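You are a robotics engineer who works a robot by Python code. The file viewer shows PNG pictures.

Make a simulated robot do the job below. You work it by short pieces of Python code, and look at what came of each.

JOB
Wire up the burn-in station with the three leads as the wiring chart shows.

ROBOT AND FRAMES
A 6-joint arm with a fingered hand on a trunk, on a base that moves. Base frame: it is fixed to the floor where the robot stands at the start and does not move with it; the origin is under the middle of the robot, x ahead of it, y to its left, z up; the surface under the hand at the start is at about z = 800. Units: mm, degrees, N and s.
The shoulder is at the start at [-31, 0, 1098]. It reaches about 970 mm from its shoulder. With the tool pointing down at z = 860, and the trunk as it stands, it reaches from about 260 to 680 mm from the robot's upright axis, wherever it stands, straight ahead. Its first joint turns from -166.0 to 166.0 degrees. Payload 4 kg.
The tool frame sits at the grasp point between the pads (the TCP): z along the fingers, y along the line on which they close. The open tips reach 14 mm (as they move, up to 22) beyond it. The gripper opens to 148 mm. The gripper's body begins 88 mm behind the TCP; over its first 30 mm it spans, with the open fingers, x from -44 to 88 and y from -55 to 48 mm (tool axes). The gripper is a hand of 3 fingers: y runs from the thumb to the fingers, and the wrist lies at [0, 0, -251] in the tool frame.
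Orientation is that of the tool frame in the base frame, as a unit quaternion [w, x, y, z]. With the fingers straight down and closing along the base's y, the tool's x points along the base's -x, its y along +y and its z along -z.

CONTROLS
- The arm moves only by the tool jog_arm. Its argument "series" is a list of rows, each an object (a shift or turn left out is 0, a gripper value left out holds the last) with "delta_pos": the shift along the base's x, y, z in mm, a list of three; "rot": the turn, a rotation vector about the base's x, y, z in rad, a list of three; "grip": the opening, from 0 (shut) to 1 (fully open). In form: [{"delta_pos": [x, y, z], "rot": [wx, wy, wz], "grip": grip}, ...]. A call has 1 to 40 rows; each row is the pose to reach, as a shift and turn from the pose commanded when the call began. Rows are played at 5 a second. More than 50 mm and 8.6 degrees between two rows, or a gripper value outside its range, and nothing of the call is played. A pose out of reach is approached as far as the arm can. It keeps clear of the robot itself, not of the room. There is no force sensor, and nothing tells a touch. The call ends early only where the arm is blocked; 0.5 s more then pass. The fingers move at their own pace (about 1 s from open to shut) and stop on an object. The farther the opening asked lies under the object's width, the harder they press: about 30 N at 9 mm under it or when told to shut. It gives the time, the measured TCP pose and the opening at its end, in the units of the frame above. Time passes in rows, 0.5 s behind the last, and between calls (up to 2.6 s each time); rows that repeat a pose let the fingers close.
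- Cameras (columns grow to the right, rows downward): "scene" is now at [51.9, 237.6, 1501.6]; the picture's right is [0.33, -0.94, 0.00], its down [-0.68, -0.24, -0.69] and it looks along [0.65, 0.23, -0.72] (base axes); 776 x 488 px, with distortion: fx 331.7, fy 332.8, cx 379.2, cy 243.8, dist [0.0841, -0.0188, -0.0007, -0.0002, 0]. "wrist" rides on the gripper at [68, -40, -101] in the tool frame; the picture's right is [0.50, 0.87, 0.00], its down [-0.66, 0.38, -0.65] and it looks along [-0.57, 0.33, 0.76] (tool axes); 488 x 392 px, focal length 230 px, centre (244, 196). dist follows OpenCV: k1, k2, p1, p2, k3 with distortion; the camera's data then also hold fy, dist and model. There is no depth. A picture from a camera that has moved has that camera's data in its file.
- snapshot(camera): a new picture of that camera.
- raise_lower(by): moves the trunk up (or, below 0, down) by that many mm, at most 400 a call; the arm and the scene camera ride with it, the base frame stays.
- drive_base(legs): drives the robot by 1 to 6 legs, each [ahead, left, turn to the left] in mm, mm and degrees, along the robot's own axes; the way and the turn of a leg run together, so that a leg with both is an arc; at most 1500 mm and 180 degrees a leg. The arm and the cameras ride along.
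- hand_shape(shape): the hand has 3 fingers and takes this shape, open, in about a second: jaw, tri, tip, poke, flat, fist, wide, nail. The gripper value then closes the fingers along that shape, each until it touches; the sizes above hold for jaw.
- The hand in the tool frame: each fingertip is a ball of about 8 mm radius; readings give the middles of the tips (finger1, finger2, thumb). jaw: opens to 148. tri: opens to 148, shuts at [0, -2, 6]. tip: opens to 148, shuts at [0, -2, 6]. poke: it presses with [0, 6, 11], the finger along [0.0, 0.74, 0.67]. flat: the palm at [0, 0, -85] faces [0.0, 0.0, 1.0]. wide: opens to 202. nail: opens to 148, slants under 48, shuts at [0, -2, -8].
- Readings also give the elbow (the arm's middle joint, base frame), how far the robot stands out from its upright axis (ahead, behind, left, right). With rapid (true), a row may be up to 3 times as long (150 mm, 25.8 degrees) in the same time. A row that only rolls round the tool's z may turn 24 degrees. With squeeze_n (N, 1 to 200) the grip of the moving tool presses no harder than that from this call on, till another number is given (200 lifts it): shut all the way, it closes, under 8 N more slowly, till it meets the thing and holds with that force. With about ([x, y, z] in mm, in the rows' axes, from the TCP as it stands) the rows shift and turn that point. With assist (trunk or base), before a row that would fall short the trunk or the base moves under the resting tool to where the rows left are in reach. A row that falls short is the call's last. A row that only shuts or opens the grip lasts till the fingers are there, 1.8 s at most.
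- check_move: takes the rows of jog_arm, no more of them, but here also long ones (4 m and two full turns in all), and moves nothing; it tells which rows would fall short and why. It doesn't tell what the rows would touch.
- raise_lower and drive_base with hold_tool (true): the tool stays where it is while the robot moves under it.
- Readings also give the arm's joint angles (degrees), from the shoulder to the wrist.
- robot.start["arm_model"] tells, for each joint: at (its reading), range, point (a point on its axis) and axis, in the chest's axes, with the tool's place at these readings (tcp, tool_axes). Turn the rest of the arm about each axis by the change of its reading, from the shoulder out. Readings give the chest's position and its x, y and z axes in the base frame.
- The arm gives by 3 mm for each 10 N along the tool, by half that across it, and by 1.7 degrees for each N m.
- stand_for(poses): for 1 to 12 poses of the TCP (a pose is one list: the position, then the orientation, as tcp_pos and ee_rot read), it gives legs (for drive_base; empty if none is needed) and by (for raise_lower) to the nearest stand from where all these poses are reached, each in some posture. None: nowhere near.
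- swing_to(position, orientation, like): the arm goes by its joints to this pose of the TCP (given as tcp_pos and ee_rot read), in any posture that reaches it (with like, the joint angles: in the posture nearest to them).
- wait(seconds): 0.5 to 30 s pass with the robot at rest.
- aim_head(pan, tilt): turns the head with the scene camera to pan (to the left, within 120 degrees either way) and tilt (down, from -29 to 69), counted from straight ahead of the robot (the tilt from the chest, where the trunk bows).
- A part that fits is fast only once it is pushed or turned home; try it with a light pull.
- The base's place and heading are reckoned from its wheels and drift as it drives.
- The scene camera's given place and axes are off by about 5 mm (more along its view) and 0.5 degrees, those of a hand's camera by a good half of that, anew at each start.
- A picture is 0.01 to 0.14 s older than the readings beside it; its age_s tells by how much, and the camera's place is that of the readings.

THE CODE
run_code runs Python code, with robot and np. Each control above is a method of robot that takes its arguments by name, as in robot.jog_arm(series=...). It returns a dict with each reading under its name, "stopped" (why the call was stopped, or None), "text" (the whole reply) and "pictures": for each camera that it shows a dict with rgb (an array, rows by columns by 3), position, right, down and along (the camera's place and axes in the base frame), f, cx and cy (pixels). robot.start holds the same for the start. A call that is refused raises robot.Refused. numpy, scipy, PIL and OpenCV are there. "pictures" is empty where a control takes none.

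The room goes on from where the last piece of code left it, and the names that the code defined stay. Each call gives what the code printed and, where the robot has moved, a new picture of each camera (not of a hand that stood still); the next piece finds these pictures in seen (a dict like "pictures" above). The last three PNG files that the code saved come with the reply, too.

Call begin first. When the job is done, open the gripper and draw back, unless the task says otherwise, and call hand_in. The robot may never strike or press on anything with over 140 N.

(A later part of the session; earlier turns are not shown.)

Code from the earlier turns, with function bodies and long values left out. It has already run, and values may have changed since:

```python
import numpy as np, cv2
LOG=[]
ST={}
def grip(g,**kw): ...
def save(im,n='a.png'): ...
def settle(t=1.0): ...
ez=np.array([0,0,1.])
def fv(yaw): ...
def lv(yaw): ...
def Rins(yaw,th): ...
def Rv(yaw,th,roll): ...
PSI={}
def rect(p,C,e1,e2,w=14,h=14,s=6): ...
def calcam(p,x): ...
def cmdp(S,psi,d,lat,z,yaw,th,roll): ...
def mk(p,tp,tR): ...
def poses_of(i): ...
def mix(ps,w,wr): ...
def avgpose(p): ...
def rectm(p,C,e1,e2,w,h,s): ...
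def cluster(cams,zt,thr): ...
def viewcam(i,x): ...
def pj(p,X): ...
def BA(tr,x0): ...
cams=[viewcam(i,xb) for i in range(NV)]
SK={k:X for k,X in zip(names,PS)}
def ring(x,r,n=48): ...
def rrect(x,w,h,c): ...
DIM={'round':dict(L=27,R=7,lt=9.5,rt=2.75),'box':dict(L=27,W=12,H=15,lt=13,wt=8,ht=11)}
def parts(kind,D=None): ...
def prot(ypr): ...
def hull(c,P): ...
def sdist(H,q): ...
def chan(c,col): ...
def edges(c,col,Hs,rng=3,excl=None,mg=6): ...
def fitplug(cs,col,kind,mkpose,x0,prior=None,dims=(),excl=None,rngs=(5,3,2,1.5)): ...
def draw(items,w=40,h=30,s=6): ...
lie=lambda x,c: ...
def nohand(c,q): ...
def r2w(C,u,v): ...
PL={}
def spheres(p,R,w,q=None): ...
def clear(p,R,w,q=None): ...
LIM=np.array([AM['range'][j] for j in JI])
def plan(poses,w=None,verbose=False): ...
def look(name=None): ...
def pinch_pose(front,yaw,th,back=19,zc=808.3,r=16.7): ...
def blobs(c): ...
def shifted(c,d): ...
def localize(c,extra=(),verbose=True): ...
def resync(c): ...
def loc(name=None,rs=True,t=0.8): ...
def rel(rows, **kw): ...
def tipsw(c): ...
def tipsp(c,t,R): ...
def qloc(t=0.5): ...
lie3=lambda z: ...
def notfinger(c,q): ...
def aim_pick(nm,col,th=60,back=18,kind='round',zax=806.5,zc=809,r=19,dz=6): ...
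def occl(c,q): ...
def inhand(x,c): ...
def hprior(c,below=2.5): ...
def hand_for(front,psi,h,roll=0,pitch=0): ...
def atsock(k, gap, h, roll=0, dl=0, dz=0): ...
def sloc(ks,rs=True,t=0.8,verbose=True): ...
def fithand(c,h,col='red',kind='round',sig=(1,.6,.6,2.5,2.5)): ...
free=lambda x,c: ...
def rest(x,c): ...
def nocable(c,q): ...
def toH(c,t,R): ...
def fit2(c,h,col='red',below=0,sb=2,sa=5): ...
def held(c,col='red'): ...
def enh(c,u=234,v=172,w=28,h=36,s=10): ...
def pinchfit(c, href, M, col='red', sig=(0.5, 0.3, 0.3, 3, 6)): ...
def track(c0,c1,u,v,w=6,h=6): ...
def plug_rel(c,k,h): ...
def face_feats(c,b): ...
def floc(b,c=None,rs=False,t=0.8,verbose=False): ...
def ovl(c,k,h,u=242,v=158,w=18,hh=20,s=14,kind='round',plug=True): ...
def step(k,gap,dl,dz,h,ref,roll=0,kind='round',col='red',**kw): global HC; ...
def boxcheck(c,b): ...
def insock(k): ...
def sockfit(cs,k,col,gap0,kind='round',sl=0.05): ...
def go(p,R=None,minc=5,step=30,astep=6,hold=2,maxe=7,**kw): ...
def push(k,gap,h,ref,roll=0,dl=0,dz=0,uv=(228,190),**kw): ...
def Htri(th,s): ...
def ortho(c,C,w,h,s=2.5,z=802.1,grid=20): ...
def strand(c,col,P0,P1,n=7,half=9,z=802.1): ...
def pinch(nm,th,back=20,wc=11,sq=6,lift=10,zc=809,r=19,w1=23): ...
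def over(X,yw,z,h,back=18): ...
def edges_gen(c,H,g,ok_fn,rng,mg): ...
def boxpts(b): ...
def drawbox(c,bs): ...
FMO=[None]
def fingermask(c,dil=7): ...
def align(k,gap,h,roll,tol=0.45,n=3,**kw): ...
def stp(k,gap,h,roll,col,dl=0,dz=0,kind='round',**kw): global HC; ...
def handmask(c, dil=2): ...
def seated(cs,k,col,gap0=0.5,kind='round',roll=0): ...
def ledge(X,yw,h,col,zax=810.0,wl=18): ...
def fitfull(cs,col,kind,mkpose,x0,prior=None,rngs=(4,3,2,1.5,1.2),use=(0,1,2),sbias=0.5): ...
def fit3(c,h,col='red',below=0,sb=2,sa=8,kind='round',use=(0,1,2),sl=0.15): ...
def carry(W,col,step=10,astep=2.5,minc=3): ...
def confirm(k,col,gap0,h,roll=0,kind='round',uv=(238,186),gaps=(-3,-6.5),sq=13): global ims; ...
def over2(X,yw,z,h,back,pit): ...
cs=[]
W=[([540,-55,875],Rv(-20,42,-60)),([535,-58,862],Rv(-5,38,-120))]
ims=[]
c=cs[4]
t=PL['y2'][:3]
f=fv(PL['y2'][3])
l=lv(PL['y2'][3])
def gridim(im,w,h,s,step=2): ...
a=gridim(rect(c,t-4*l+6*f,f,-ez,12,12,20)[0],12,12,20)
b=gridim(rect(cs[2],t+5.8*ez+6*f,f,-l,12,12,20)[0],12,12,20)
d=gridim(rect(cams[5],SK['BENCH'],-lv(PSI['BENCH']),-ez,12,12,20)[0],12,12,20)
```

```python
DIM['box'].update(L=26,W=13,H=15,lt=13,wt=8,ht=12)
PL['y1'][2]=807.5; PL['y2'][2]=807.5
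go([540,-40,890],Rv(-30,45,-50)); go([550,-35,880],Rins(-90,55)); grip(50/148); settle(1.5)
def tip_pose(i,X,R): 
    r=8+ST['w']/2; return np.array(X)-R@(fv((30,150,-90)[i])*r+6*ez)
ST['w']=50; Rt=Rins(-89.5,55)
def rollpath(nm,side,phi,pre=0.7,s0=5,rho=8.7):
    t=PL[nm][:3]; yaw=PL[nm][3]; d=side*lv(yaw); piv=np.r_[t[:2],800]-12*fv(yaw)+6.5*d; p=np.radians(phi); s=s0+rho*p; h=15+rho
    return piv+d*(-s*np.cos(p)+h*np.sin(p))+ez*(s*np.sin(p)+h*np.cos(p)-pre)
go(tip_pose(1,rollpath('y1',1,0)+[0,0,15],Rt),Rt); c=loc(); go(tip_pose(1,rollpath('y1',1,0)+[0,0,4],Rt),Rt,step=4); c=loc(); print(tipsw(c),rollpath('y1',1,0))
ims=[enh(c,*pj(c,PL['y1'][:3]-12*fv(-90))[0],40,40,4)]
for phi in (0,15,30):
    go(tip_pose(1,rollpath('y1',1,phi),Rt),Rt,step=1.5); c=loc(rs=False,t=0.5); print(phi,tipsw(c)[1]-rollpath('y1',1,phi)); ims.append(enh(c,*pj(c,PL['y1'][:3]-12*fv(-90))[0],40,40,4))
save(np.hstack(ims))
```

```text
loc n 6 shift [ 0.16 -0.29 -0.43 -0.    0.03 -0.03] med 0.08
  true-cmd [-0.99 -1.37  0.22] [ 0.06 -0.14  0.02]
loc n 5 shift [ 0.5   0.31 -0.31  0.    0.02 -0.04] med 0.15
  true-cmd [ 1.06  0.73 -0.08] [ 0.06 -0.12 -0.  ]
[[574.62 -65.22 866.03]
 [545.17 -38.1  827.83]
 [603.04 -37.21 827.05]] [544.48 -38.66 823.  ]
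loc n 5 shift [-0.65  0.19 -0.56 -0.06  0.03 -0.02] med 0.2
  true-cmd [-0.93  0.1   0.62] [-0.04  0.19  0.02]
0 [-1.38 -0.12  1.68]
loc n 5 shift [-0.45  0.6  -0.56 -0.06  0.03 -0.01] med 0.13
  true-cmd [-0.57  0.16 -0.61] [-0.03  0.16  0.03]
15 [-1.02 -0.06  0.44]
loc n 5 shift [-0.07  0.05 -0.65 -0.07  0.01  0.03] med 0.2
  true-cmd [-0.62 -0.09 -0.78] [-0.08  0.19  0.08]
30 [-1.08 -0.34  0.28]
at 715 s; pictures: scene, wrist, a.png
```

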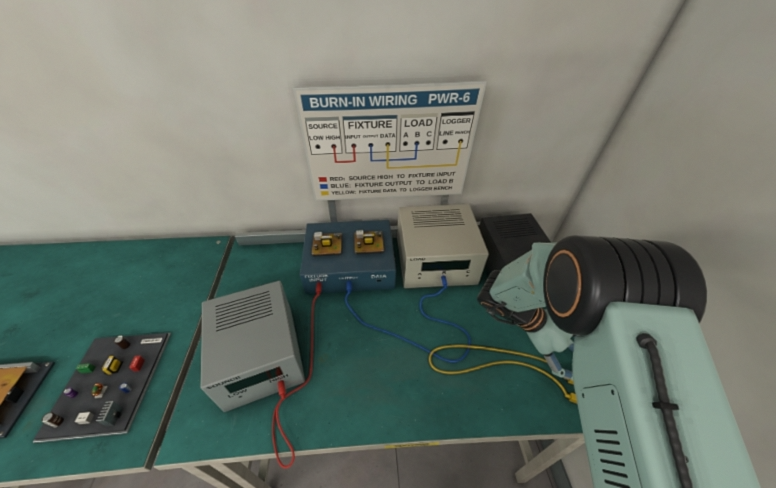

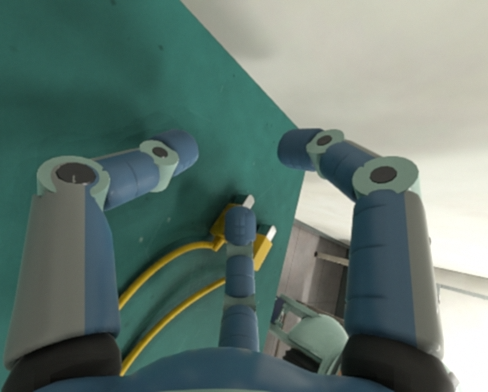

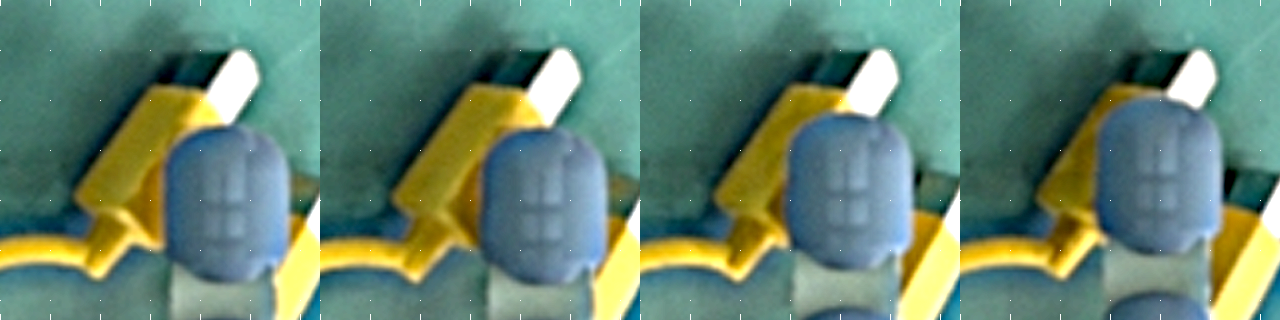

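```python
def stroke(nm,i,side,phis,pre,ims):
    for phi in phis:
        go(tip_pose(i,rollpath(nm,side,phi,pre),Rt),Rt,step=1.5); c=loc(rs=False,t=0.5); print(phi,tipsw(c)[i],tipsw(c)[i]-rollpath(nm,side,phi,pre)); ims.append(enh(c,*pj(c,PL[nm][:3]-12*fv(-90))[0],40,40,4))
    return c
go(ST['cp']+[0,0,4]); go(tip_pose(1,rollpath('y1',1,0)+[0,0,3],Rt),Rt,step=4); c=loc(); ims=[]
c=stroke('y1',1,1,(0,15,30),2.0,ims); save(np.hstack(ims))
```

```text
loc n 6 shift [ 0.13  0.81  0.12 -0.06  0.04  0.04] med 0.15
  true-cmd [-0.94  1.1  -0.38] [-0.09  0.18  0.07]
loc n 5 shift [-0.19  0.5  -0.7  -0.06  0.01 -0.02] med 0.16
  true-cmd [-0.59 -0.28  0.42] [-0.09  0.25  0.04]
0 [543.41 -39.17 823.21] [-1.06 -0.51  1.51]
loc n 4 shift [-0.39  0.71 -0.78 -0.02  0.03 -0.05] med 0.11
  true-cmd [-0.77 -0.28  0.8 ] [-0.04  0.19  0.02]
15 [548.62 -38.77 822.41] [ 0.04 -0.15 -0.36]
loc n 5 shift [-0.52  0.28  0.24 -0.04  0.02 -0.02] med 0.13
  true-cmd [ 0.02 -1.02  0.55] [-0.05  0.16  0.07]
30 [553.88 -39.49 822.68] [ 0.82 -0.92 -0.63]
at 723 s; pictures: scene, wrist, a.png
```

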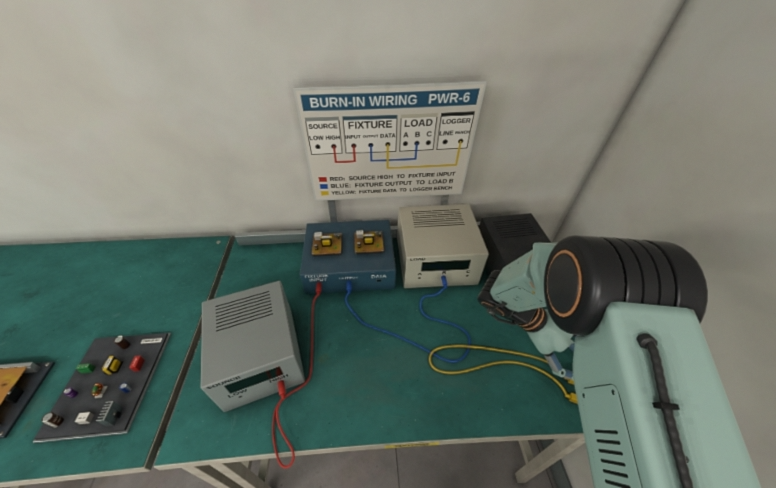

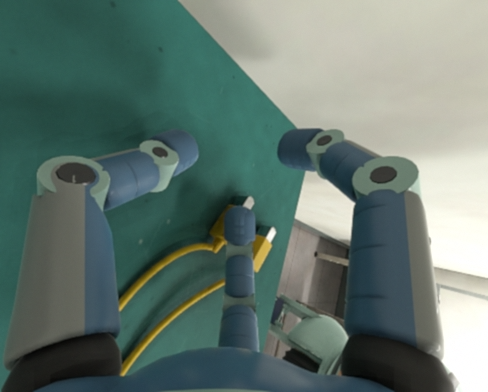

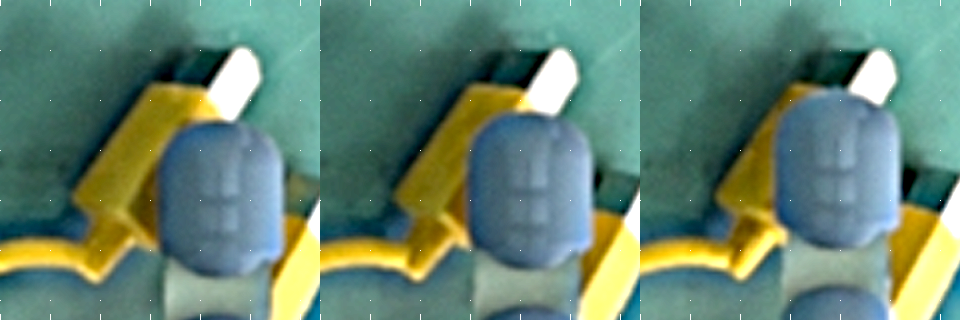

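```python
go(ST['cp']+[0,0,4]); X0_=rollpath('y1',1,0,0); go(tip_pose(1,X0_+[0,0,2],Rt),Rt,step=4); c=loc(); 
for dz in (0,-2,-3,-4,-5):
    go(tip_pose(1,X0_+[0,0,dz],Rt),Rt); c=qloc(); print(dz,'cmd tip z',round(X0_[2]+dz,1),'hand err',(c['ap']-ST['cp']).round(2),'tip',tipsw(c)[1])
    if (c['ap']-ST['cp'])[2]>1.8: break
save(enh(c,*pj(c,PL['y1'][:3]-12*fv(-90))[0],40,40,6))
```

```text
loc n 5 shift [-0.05 -0.42 -0.39 -0.08  0.01 -0.04] med 0.16
  true-cmd [ 0.24 -0.79  0.59] [-0.08  0.17  0.05]
0 cmd tip z 823.7 hand err [-0.82  0.46 -0.2 ] tip [544.57 -38.09 822.17]
-2 cmd tip z 821.7 hand err [-0.97  0.69  0.34] tip [544.33 -39.41 823.36]
-3 cmd tip z 820.7 hand err [-0.77  0.54  1.22] tip [544.27 -39.32 823.47]
-4 cmd tip z 819.7 hand err [-0.74  0.4   1.71] tip [544.27 -39.45 823.03]
-5 cmd tip z 818.7 hand err [-0.56  0.2   2.78] tip [544.15 -38.77 821.68]
at 733 s; pictures: scene, wrist, a.png
```

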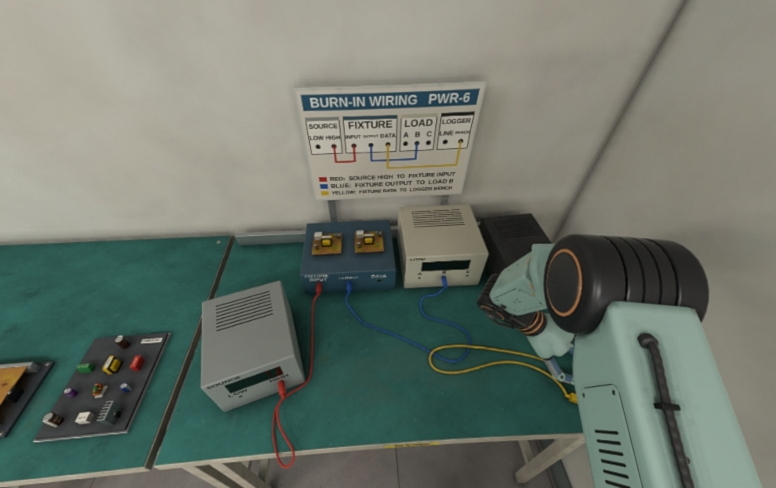

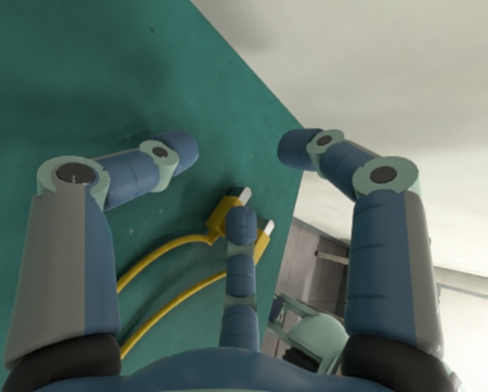

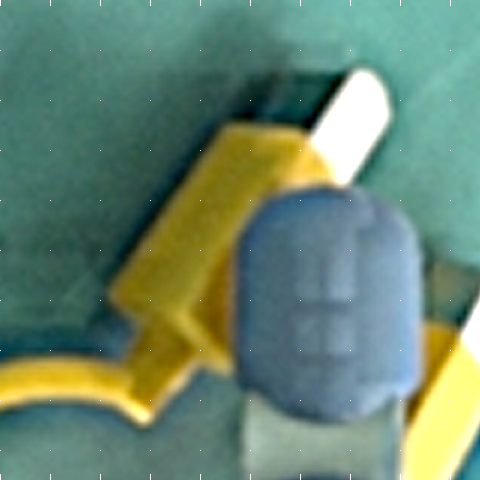

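```python
ims=[]; c=stroke('y1',1,1,(0,15,30,45),3.7,ims); save(np.hstack(ims))
```

```text
loc n 6 shift [ 0.14  0.65  0.34 -0.09  0.01  0.04] med 0.16
  true-cmd [-0.43 -0.13  2.74] [-0.06  0.19  0.12]
0 [543.84 -38.67 822.19] [-0.64 -0.01  2.19]
loc n 5 shift [-0.18  0.81 -0.19 -0.04  0.03 -0.03] med 0.12
  true-cmd [-1.61 -0.63  2.34] [ 0.05  0.31 -0.  ]
15 [546.13 -38.11 822.32] [-2.46  0.51  1.24]
loc n 5 shift [ 0.14  0.09 -0.05 -0.03 -0.   -0.02] med 0.11
  true-cmd [0.78 0.27 1.77] [ 0.13 -0.    0.01]
30 [552.16 -37.82 823.59] [-0.9   0.75  1.99]
loc n 7 shift [ 0.1   0.28 -0.47 -0.01  0.07  0.01] med 0.13
  true-cmd [ 0.11 -0.55  0.32] [ 0.   -0.16  0.09]
45 [558.   -38.15 821.34] [ 0.13  0.37 -0.08]
at 741 s; pictures: scene, wrist, a.png
```

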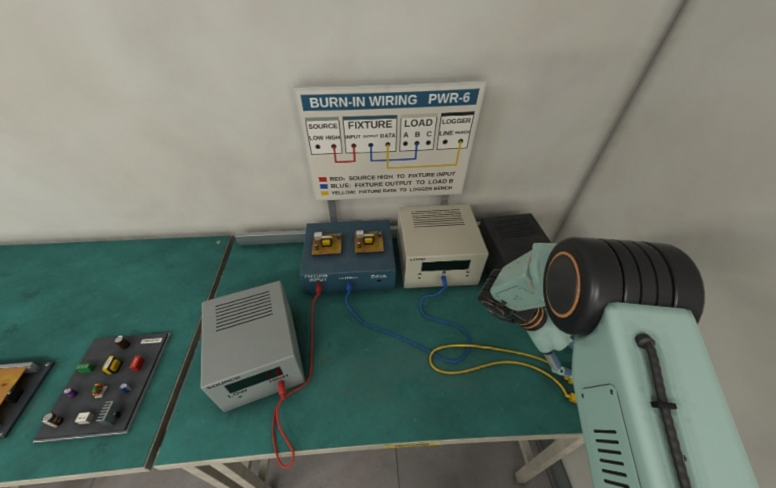

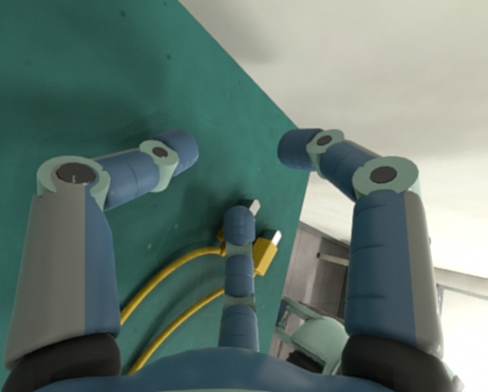

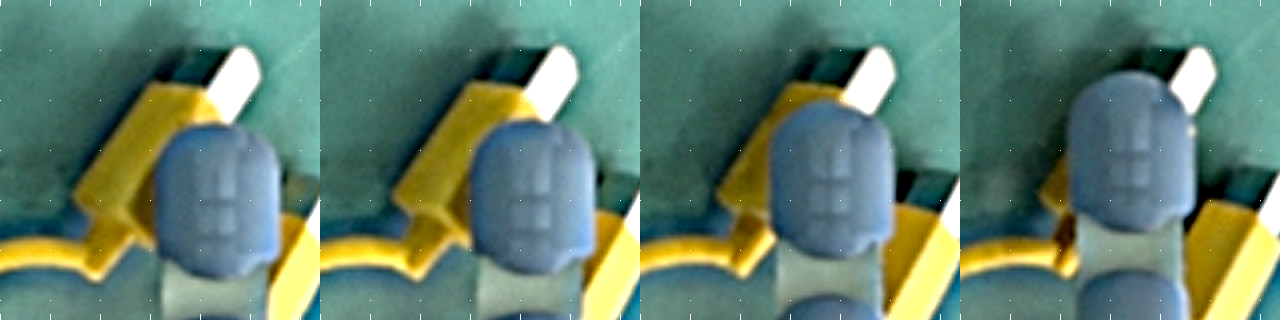

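```python
go(ST['cp']+[0,0,15]); Rt=Rins(-89.5,35)
def sidepath(nm,side,phi,h0=12.5,rho=6.5,up=0):
    t=PL[nm][:3]; yaw=PL[nm][3]; d=side*lv(yaw); piv=np.r_[t[:2],800]-13*fv(yaw)+6.5*d; p=np.radians(phi); h=h0-rho*p; s=13+rho
    return piv+d*(-s*np.cos(p)+h*np.sin(p))+ez*(s*np.sin(p)+h*np.cos(p)+up)
S0_=sidepath('y1',1,0)-3*lv(-90)
go(tip_pose(1,S0_+[0,0,20],Rt),Rt); c=loc()
FMO[0]=handmask(c,1); x,sd,it,e=fitfull([c],'yellow','box',lie3(807.5),PL['y1'][[0,1,3]],use=(0,)); FMO[0]=None; print(x,e); save(draw(it,40,40,6),'b.png')
go(tip_pose(1,S0_+[0,0,-1],Rt),Rt,minc=0,step=4); c=loc(); print(tipsw(c))
ims=[]
for phi in (0,15,30,45,58):
    go(tip_pose(1,sidepath('y1',1,phi),Rt),Rt,step=1.5,minc=0); c=loc(rs=False,t=0.5); print(phi,tipsw(c)[1]); ims.append(enh(c,*pj(c,PL['y1'][:3]-12*fv(-90))[0],36,36,4))
save(np.hstack(ims))
```

```text
loc n 6 shift [ 0.45  0.43 -0.15 -0.03 -0.02  0.04] med 0.12
  true-cmd [-0.3   0.16  0.76] [-0.12 -0.38 -0.02]
[543.34 -50.9  -89.17] 0.26748793714362845
loc n 8 shift [ 0.43  0.59 -0.21 -0.02  0.08  0.02] med 0.23
  true-cmd [ 1.01 -0.32 -1.03] [ 0.07 -0.04 -0.06]
[[557.17 -77.13 837.8 ]
 [528.55 -38.12 811.  ]
 [585.46 -37.46 810.64]]
loc n 7 shift [ 0.54  0.83 -0.14 -0.02  0.1   0.1 ] med 0.18
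  true-cmd [-1.04  0.02  0.16] [-0.1   0.41 -0.04]
0 [529.39 -37.84 813.37]
loc n 5 shift [ 0.03  0.6   0.91 -0.01  0.01  0.03] med 0.14
  true-cmd [-0.71  0.1   0.13] [-0.07  0.25 -0.06]
15 [533.22 -37.71 816.25]
loc n 4 shift [-0.05  1.01  0.04  0.01 -0.    0.07] med 0.12
  true-cmd [-1.03  0.41 -0.01] [-0.07  0.26 -0.04]
30 [536.6  -37.37 818.26]
loc n 6 shift [ 0.2  -0.06 -1.28  0.04  0.02 -0.  ] med 0.19
  true-cmd [-0.7  -0.59 -0.33] [-0.01  0.31 -0.1 ]
45 [540.7  -38.29 819.37]
loc n 7 shift [ 0.35  0.45 -0.46  0.03  0.07 -0.05] med 0.19
  true-cmd [-0.5   0.64  0.16] [-0.04  0.36 -0.15]
58 [544.15 -37.01 820.53]
at 754 s; pictures: scene, wrist, b.png, a.png
```

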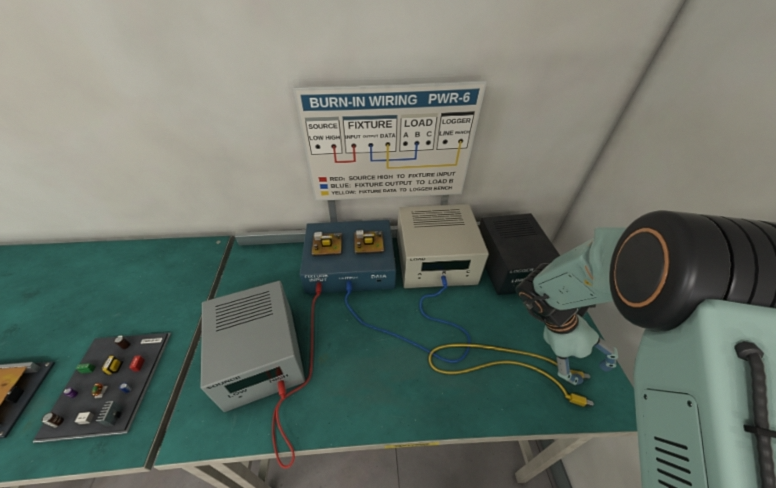

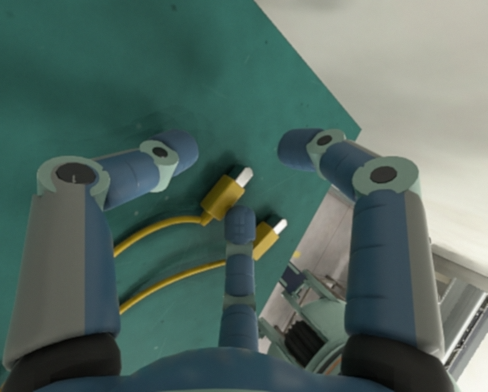

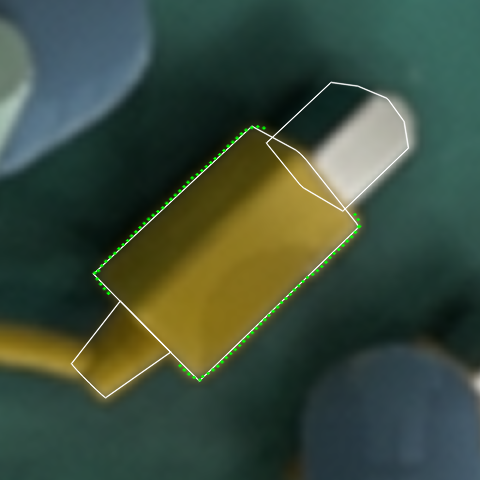

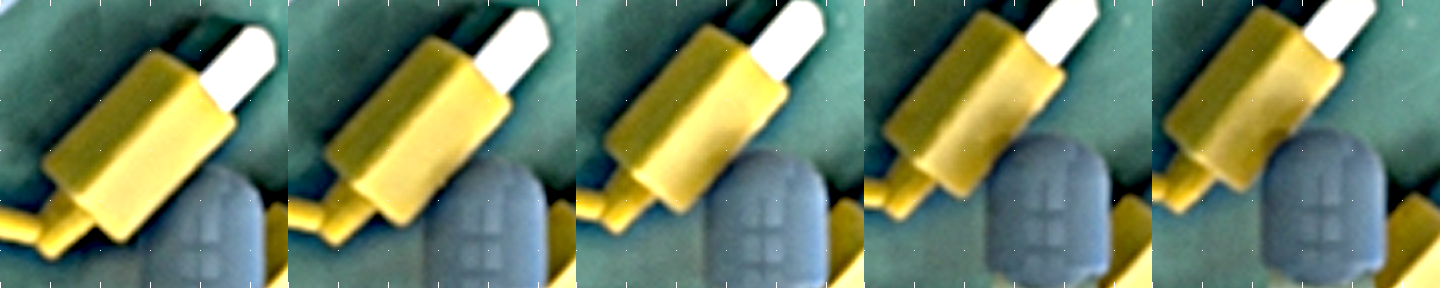

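```python
go(ST['cp']+[0,0,20],minc=0); grip(30/148)
def ybox(c,x0,roll=0,zax=807.5,rngs=(8,6,4,3,2,1.5)):
    FMO[0]=handmask(c,1); x,sd,it,e=fitfull([c],'yellow','box',lambda x,c:([x[0],x[1],zax],prot([x[2],0,roll])),x0,use=(0,),rngs=rngs); FMO[0]=None; print('fit',x,sd,round(e,2)); return np.array([x[0],x[1],zax,x[2]]),it
PL['y1'],it=ybox(LOG[-1],[552,-51,-87])
g,Rg=pinch_pose(PL['y1'],PL['y1'][3],56,zc=809,r=19,back=19)
go(g+[0,0,30],Rg); c=loc(); go(g+[0,0,7],Rg,minc=0,step=8); c=loc(); PL['y1'],it=ybox(c,PL['y1'][[0,1,3]]); save(draw(it,40,40,6),'b.png')
cA,c=pinch('y1',56,back=19,lift=16,wc=9,sq=8)
hY=np.r_[toH(cA,PL['y1'][:3],prot([PL['y1'][3],0,0])),0]; print(hY)
```

```text
fit [558.32 -50.58 -81.83] [0.09 0.1  0.36] 0.07
loc n 9 shift [-0.28  0.81 -0.62 -0.04  0.06 -0.02] med 0.12
  true-cmd [0.93 0.11 0.19] [0.01 0.21 0.03]
loc n 7 shift [-0.07  0.4  -0.44 -0.    0.04  0.03] med 0.16
  true-cmd [-0.93 -0.4  -0.57] [0.01 0.17 0.05]
fit [558.29 -50.89 -80.5 ] [0.12 0.09 0.37] -0.15
loc n 4 shift [ 0.84  0.58 -0.4   0.01  0.01  0.02] med 0.23
  true-cmd [-0.22 -0.    0.5 ] [ 0.16 -0.17 -0.22]
[[-0.9, -0.6, 32.2], [-20.5, -19.7, 3.8], [-19.7, 19.9, 2.8]]
loc n 4 shift [ 0.34  0.32 -0.22  0.01  0.01  0.03] med 0.17
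  true-cmd [-0.43  0.29  0.99] [ 0.05 -0.06 -0.03]
21.0 [[-2.1, -0.8, 25.1], [-19.2, -17.7, 0.8], [-18.9, 16.7, 1.1]]
loc n 5 shift [ 0.18  0.15 -0.11 -0.02  0.04  0.01] med 0.14
  true-cmd [-0.43 -0.58  0.57] [ 0.02 -0.06 -0.01]
9.7 [[-9.6, -0.6, 16.0], [-16.3, -14.0, 3.3], [-17.1, 12.0, 1.0]]
loc n 5 shift [ 0.26  0.34 -0.72 -0.01 -0.01 -0.02] med 0.1
  true-cmd [-1.13  0.19 -0.18] [-0.16 -0.08 -0.18]
9.7 [[8.2, -0.1, 6.0], [2.4, -13.5, -7.1], [1.7, 12.5, -9.5]]
[18.87  0.54 -9.27  0.23  4.14  0.  ]
at 770 s; pictures: scene, wrist, b.png, a.png
```

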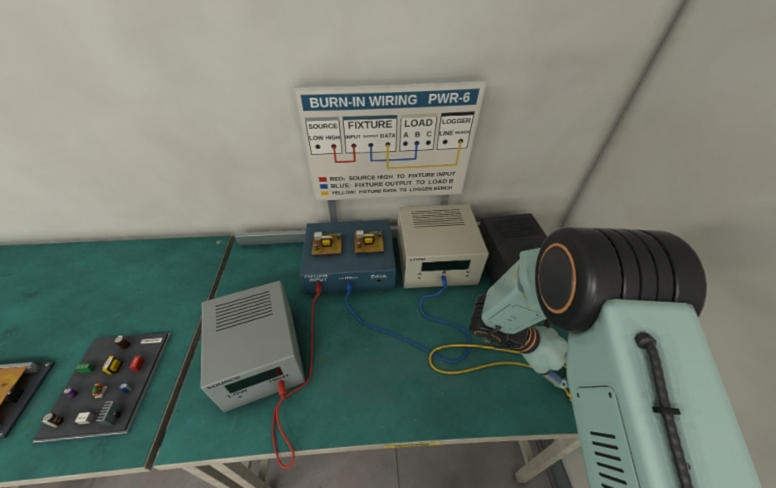

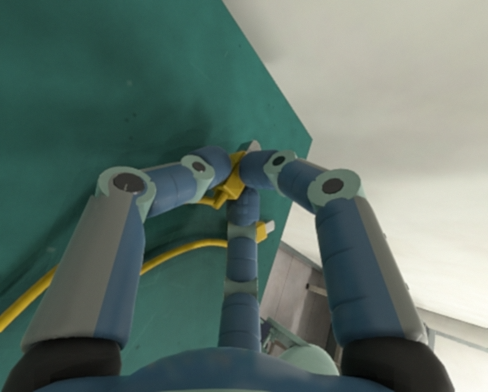

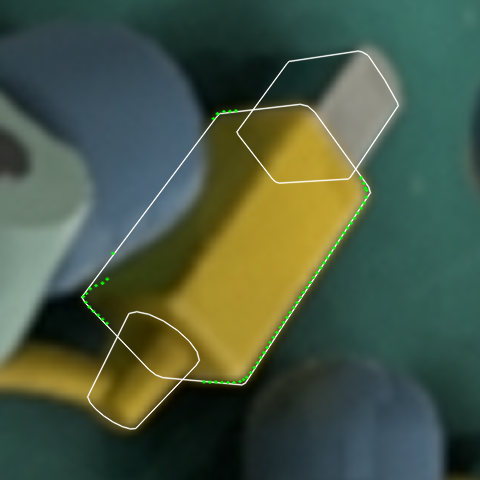

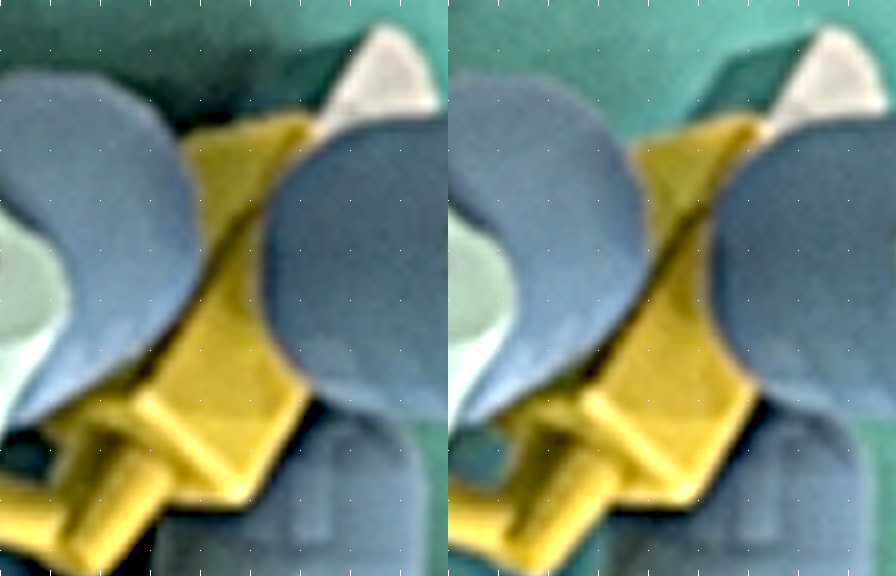

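```python
import inspect
r=robot.wait(seconds=0.5)
```

```text
at 771 s; pictures: scene, wrist
```

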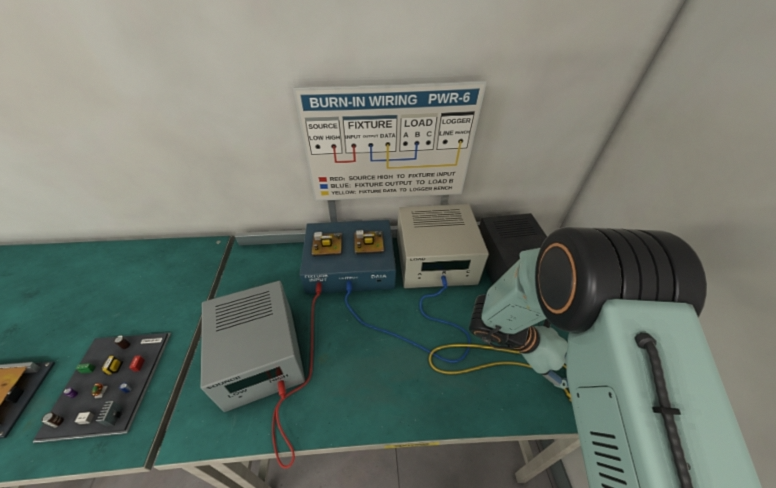

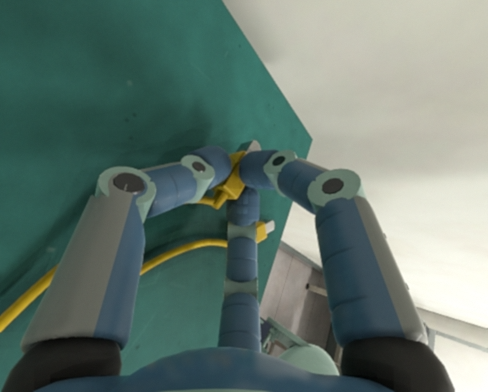

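```python
c=loc(); t,R=inhand(hY,c); print(t,R)
for yaw in (-80,-60,-45):
  for rs in (1,-1):
    print('yaw',yaw,'roll',rs*90)
    W=[hand_for([558,-50,850],-80,hY,roll=0,pitch=-10),hand_for([558,-50,850],yaw,hY,roll=rs*45,pitch=-30),hand_for([558,-50,840],yaw,hY,roll=rs*90,pitch=-42),hand_for([558,-50,840],yaw,hY,roll=rs*115,pitch=-50),hand_for([558,-50,812],yaw,hY,roll=rs*90,pitch=-42)]
    plan(W,verbose=True)
```

```text
loc n 5 shift [ 0.55  0.3  -0.67  0.01  0.01  0.03] med 0.05
  true-cmd [ 0.03 -0.01  0.04] [-0.02  0.    0.01]
[557.61 -50.19 825.59] [[ 0.17  0.99 -0.  ]
 [-0.99  0.17  0.01]
 [ 0.01  0.    1.  ]]
yaw -80 roll 90
[554.76 -34.28 863.6 ] [-14.  48. 103. 113. -53.  31.] 33.1 ('thtip', 'table') None
[548.18 -39.4  865.29] [ -7.  39. 126.  60. -36. 117.] 44.2 ('f2tip', 'table') None
[545.16 -38.25 851.8 ] [-10.  49. 129.  47. -60. 180.] 34.6 ('f2tip', 'table') ('joints', array([-10.48,  48.85, 129.44,  46.57, -59.67, 179.59]), np.float64(3.7260231328936795e-06))
[546.05 -36.44 850.76] [-14.  52. 125.  58. -64. 201.] 27.4 ('f1kn', 'table') ('joints', array([-14.47,  52.32, 125.25,  57.76, -63.98, 200.72]), np.float64(1.541461653252943e-06))
[545.16 -38.25 823.8 ] [-10.  54. 127.  46. -61. 182.] 6.6 ('f2tip', 'table') ('joints', array([-10.4 ,  53.6 , 127.05,  45.52, -61.31, 181.54]), np.float64(1.5358017412071684e-06))
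yaw -80 roll -90
[554.76 -34.28 863.6 ] [-14.  48. 103. 113. -53.  31.] 33.1 ('thtip', 'table') None
[563.01 -37.12 865.86] [ -8.  56.  78. 145. -71. -43.] 44.6 ('thtip', 'table') None
[566.15 -35.18 852.5 ] [-10.  70.  59. 141. -91. -87.] 17.5 ('cam', 'table') None
[565.09 -33.74 851.3 ] [ -13.   71.   62.  135.  -91. -109.] 8.7 ('cam', 'table') None
[566.15 -35.18 824.5 ] [-10.  74.  56. 141. -90. -87.] -10.5 ('cam', 'table') None
yaw -60 roll 90
[554.76 -34.28 863.6 ] [-14.  48. 103. 113. -53.  31.] 33.1 ('thtip', 'table') None
[545.15 -43.4  865.29] [  1.  38. 132.  24. -37. 127.] 44.4 ('f2tip', 'table') None
[541.91 -43.35 851.8 ] [  1.  49. 136.  15. -67. 181.] 34.6 ('f2tip', 'table') ('joints', array([  0.86,  48.92, 136.41,  14.93, -66.88, 180.51]), np.float64(3.258789489181366e-06))
[542.13 -41.35 850.76] [ -5.  52. 135.  27. -73. 205.] 27.4 ('f1kn', 'table') ('joints', array([ -4.58,  52.45, 134.69,  26.54, -72.73, 204.61]), np.float64(1.9726759948590283e-06))
[541.91 -43.35 823.8 ] [  1.  54. 134.  15. -69. 181.] 6.6 ('f2tip', 'table') ('joints', array([  0.85,  53.98, 133.85,  14.68, -69.29, 181.2 ]), np.float64(1.7864046815505431e-06))
yaw -60 roll -90
[554.76 -34.28 863.6 ] [-14.  48. 103. 113. -53.  31.] 33.1 ('thtip', 'table') None
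[558.3  -36.19 865.86] [-11.  50.  92. 131. -58. -45.] 44.4 ('thtip', 'table') None
[560.59 -33.28 852.5 ] [-14.  62.  80. 128. -76. -86.] 17.5 ('cam', 'table') None
[559.1  -32.29 851.3 ] [ -17.   62.   84.  121.  -76. -105.] 8.7 ('cam', 'table') None
[560.59 -33.28 824.5 ] [-14.  65.  78. 128. -75. -85.] -10.5 ('cam', 'table') None
yaw -45 roll 90
[554.76 -34.28 863.6 ] [-14.  48. 103. 113. -53.  31.] 33.1 ('thtip', 'table') None
[543.88 -46.95 865.29] [  8.  38. 134.  -1. -38. 131.] 44.4 ('f2tip', 'table') None
[540.74 -47.74 851.8 ] [ 12.  49. 137.  -9. -68. 176.] 34.6 ('f2tip', 'table') ('joints', array([ 11.71,  49.11, 137.02,  -8.91, -68.03, 176.19]), np.float64(2.580065546697261e-06))
[540.43 -45.75 850.76] [  7.  53. 137.   2. -77. 200.] 27.4 ('f1kn', 'table') ('joints', array([  6.58,  52.92, 137.32,   2.16, -77.03, 199.97]), np.float64(2.175193906655875e-06))
[540.74 -47.74 823.8 ] [ 12.  54. 134.  -9. -71. 176.] 6.6 ('f2tip', 'table') ('joints', array([ 11.6 ,  54.2 , 134.44,  -8.67, -70.51, 175.8 ]), np.float64(1.6785722796229864e-06))
yaw -45 roll -90
[554.76 -34.28 863.6 ] [-14.  48. 103. 113. -53.  31.] 33.1 ('thtip', 'table') None
[554.72 -36.58 865.86] [-12.  46. 103. 118. -49. -43.] 44.3 ('thtip', 'table') None
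[556.18 -33.18 852.5 ] [-16.  57.  94. 115. -66. -82.] 17.5 ('cam', 'table') None
[554.48 -32.61 851.3 ] [-18.  58.  98. 107. -67. -98.] 8.7 ('cam', 'table') None
[556.18 -33.18 824.5 ] [-16.  61.  92. 115. -65. -80.] -10.5 ('cam', 'table') None
at 772 s; pictures: scene, wrist
```

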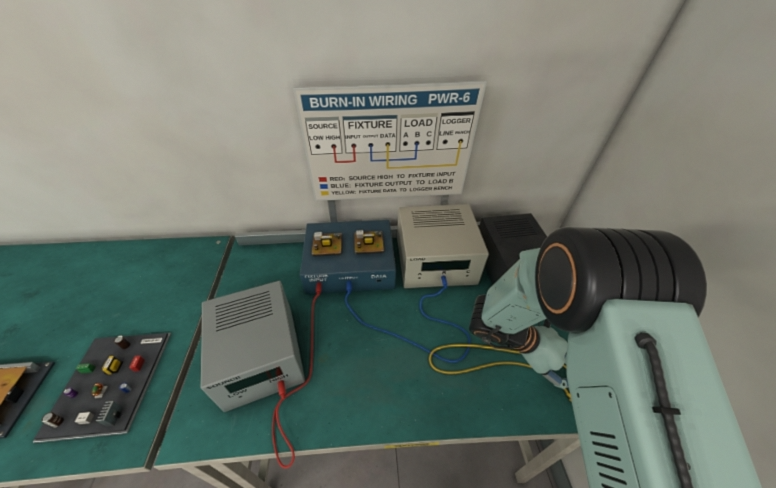

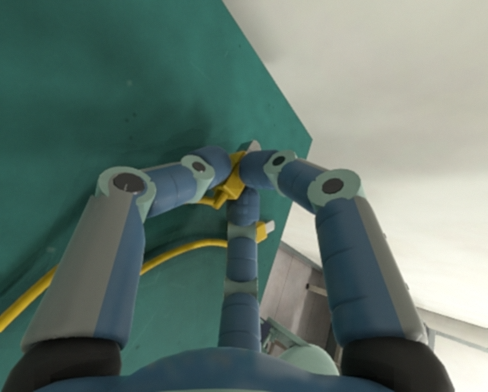

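```python
print(LIM)
def yp(z,roll,pitch,yaw=-80,xy=(565,-50)): return hand_for([xy[0],xy[1],z],yaw,hY,roll=roll,pitch=pitch)
W=[yp(850,0,-10),yp(855,-30,-25),yp(855,-60,-40),yp(855,-90,-52)]
print(plan(W+[yp(870,-120,-55),yp(870,-150,-55),yp(850,-90,-52),yp(813,-90,-52),yp(813,-90,-56)],verbose=True))
ims=[]
for p,R in W:
    go(p,R,step=8,astep=3,hold=1,minc=10); c=look(); ims.append(enh(c,234,178,36,44,4)); print(ST['r']['width'],ST['r']['joint angles'])
save(np.hstack(ims))
```

```text
[[-164.  164.]
 [ -84.  118.]
 [   2.  147.]
 [-164.  164.]
 [-115.  115.]
 [-172.  172.]]
[561.76 -34.28 863.6 ] [-14.  49. 102. 113. -53.  30.] 33.1 ('thtip', 'table') None
[567.66 -36.86 871.21] [ -9.  52.  85. 141. -63. -25.] 47.3 ('thtip', 'table') None
[572.04 -38.36 871.04] [ -6.  60.  68. 150. -79. -65.] 50.5 ('thtip', 'table') None
[573.57 -37.51 869.6 ] [ -8.  66.  60. 147. -89. -97.] 51.5 ('cam', 'table') None
[571.77 -34.16 882.06] [ -12.   66.   66.  136.  -89. -117.] 47.0 ('cam', 'table') None
[567.54 -31.53 879.74] [ -17.   63.   79.  122.  -83. -130.] 40.9 ('cam', 'table') None
[573.57 -37.51 864.6 ] [ -8.  67.  60. 147. -88. -97.] 34.5 ('cam', 'table') None
[573.57 -37.51 827.6 ] [ -8.  71.  56. 147. -87. -96.] 9.5 ('cam', 'table') None
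[573.75 -38.54 828.31] [ -7.  70.  57. 150. -86. -99.] 10.2 ('f1tip', 'table') None
((np.float64(9.469985409763012), 'cam', 'table'), None)
9.7 [-13.5, 48.6, 0.0, 101.9, 113.3, -52.9, 29.7]
9.7 [-8.4, 51.5, 0.0, 85.4, 140.7, -62.6, -25.6]
9.7 [-6.4, 59.8, 0.0, 68.4, 149.9, -79.3, -65.6]
9.7 [-7.8, 66.0, 0.0, 59.6, 147.0, -89.1, -96.9]
at 781 s; pictures: scene, wrist, a.png
```

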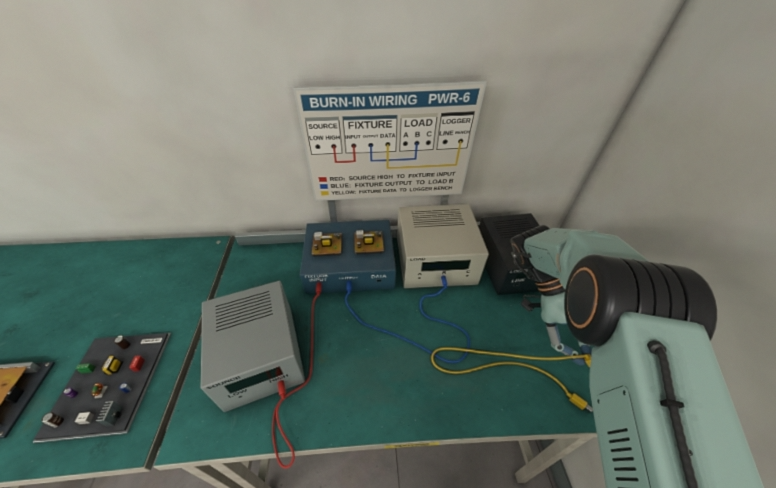

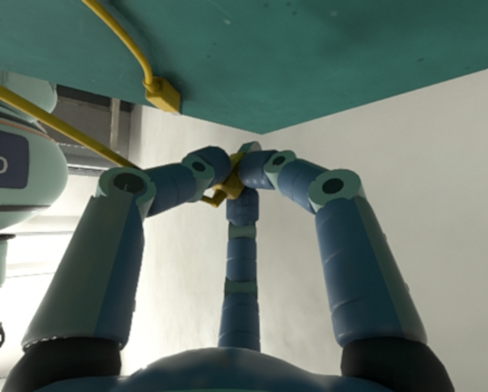

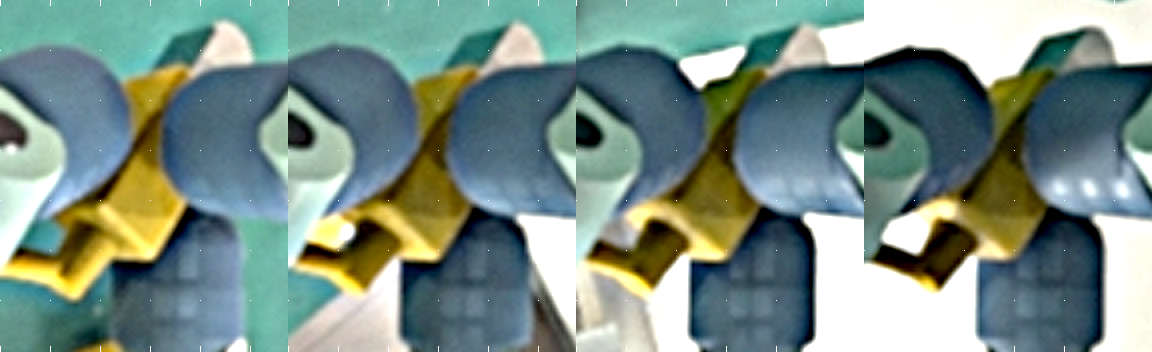

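```python
ims=[]
for p,R in [yp(860,-120,-55),yp(860,-150,-55)]:
    go(p,R,step=8,astep=3,hold=1,minc=10); c=look(); ims.append(c['rgb'])
sc=robot.snapshot(camera='scene')['pictures']['scene']['rgb']
for p,R in [yp(850,-120,-55),yp(835,-93,-54)]:
    go(p,R,step=8,astep=3,hold=1,minc=10); c=look(); ims.append(c['rgb'])
save(np.vstack([np.hstack(ims[:2]),np.hstack(ims[2:])]))
save(cv2.resize(sc[300:440,410:620],None,fx=4,fy=4,interpolation=cv2.INTER_CUBIC),'b.png')
```

```text
at 792 s; pictures: scene, wrist, a.png, b.png
```

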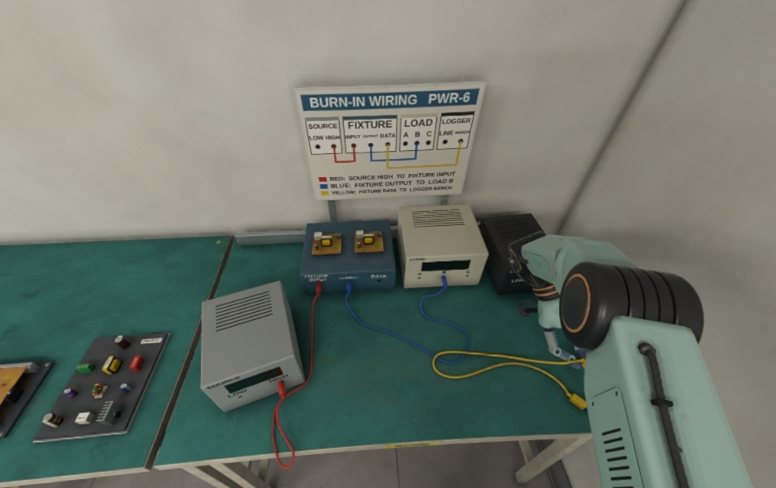

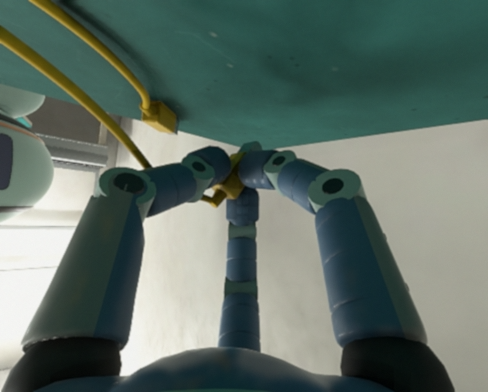

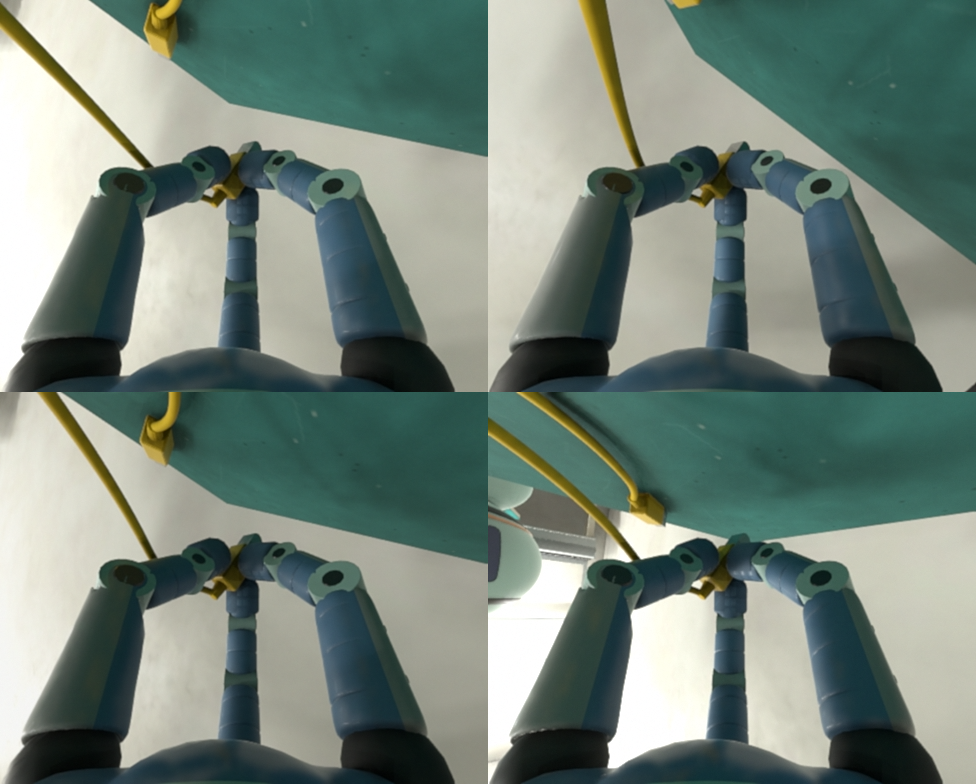

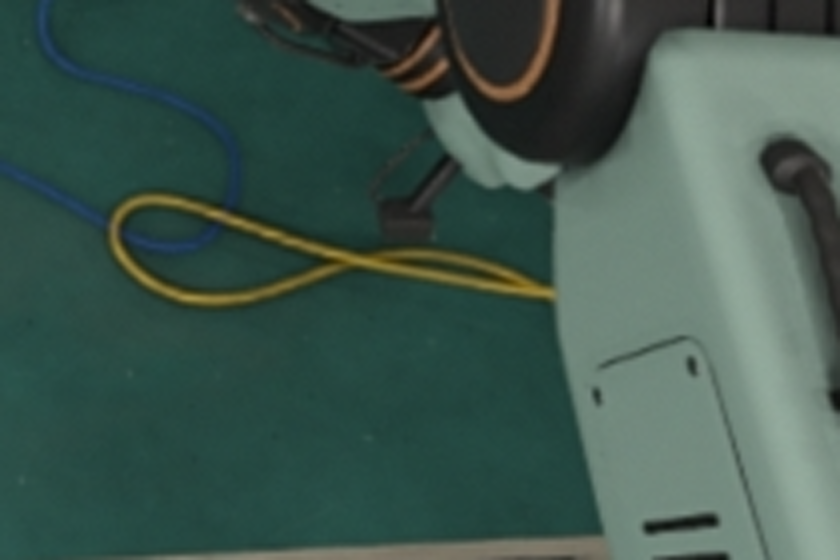

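```python
print(plan([yp(812,-93,-54)],verbose=True))
go(*yp(820,-93,-54),step=4,minc=5); c=loc(); t,R=inhand(hY,c); print(t,(t+R@[13,2,0]),(t+R@[13,-2,0]))
go(*yp(812.3,-93,-54),step=2,minc=5); c=loc(rs=False); t,R=inhand(hY,c); print(t,(t+R@[13,2,0]),(t+R@[13,-2,0]),tipsw(c))
ims=[enh(c,234,172,44,44,5)]
grip(20/148); settle(1); c=look(); ims.append(enh(c,234,172,44,44,5)); print(ST['r']['width'],tipsw(c))
save(np.hstack(ims))
```

```text
[573.59 -37.57 826.64] [ -8.  71.  56. 147. -87. -99.] 8.6 ('f1tip', 'table') None
((np.float64(8.58942592592814), 'f1tip', 'table'), None)
loc n 8 shift [ 0.17 -0.35 -0.26 -0.01 -0.03 -0.01] med 0.1
  true-cmd [ 0.85 -0.91  0.23] [-0.06  0.11  0.12]
[565.85 -50.94 820.26] [566.78 -56.91 808.57] [567.56 -60.05 810.92]
loc n 5 shift [ 0.02  0.25 -0.35 -0.02 -0.    0.01] med 0.12
  true-cmd [-0.5   0.7  -0.24] [-0.09  0.13  0.16]
[564.5  -49.34 812.1 ] [565.43 -55.31 800.42] [566.22 -58.45 802.77] [[579.23 -40.77 819.63]
 [568.87 -50.08 833.39]
 [561.37 -29.78 818.88]]
20.6 [[586.18 -44.05 814.76]
 [565.77 -51.54 836.31]
 [558.48 -26.6  817.95]]
at 798 s; pictures: scene, wrist, a.png
```

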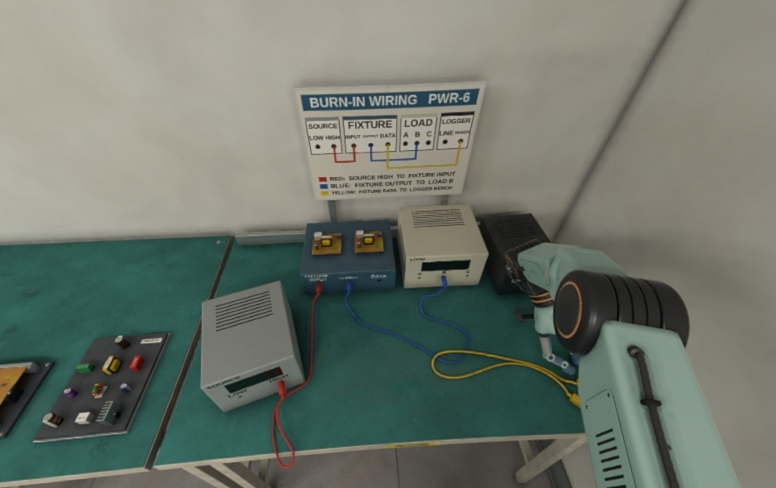

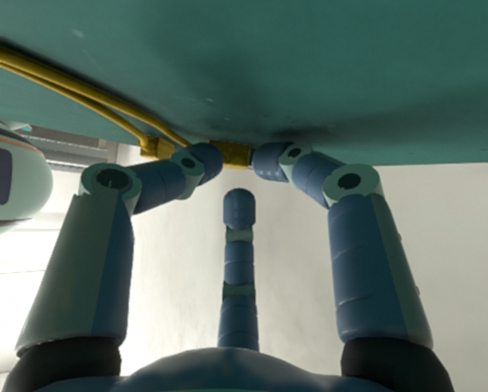

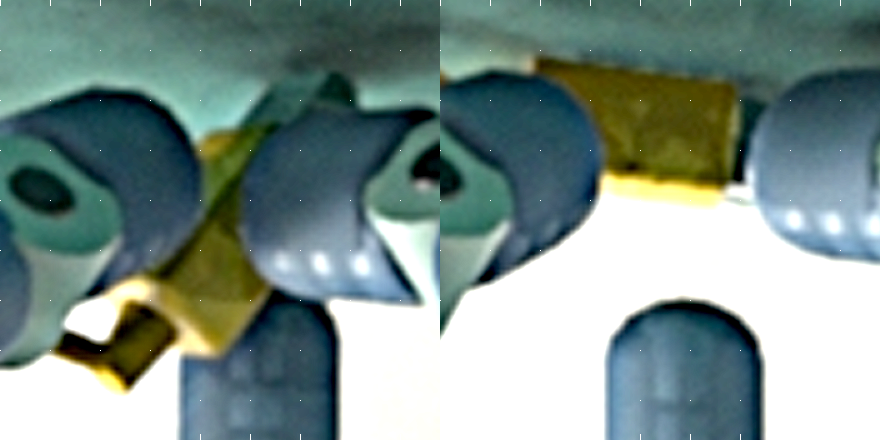

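```python
go(ST['cp']-ST['cR'][:,2]*15+[0,0,8],step=3,minc=3); c1=loc()
go(*yp(850,-70,-52,xy=(585,-30)),step=8,astep=3,minc=5); c2=loc()
save(np.vstack([enh(c1,220,150,80,36,6),enh(c2,220,110,80,46,6)]))
```

```text
loc n 7 shift [-0.23  0.14  0.18 -0.    0.01 -0.05] med 0.08
  true-cmd [-0.19 -0.1   0.18] [-0.06  0.11  0.11]
loc n 9 shift [-0.29  0.52 -0.39 -0.01 -0.   -0.16] med 0.07
  true-cmd [-0.42  0.12 -0.65] [ 0.19 -0.13 -0.33]
at 804 s; pictures: scene, wrist, a.png
```

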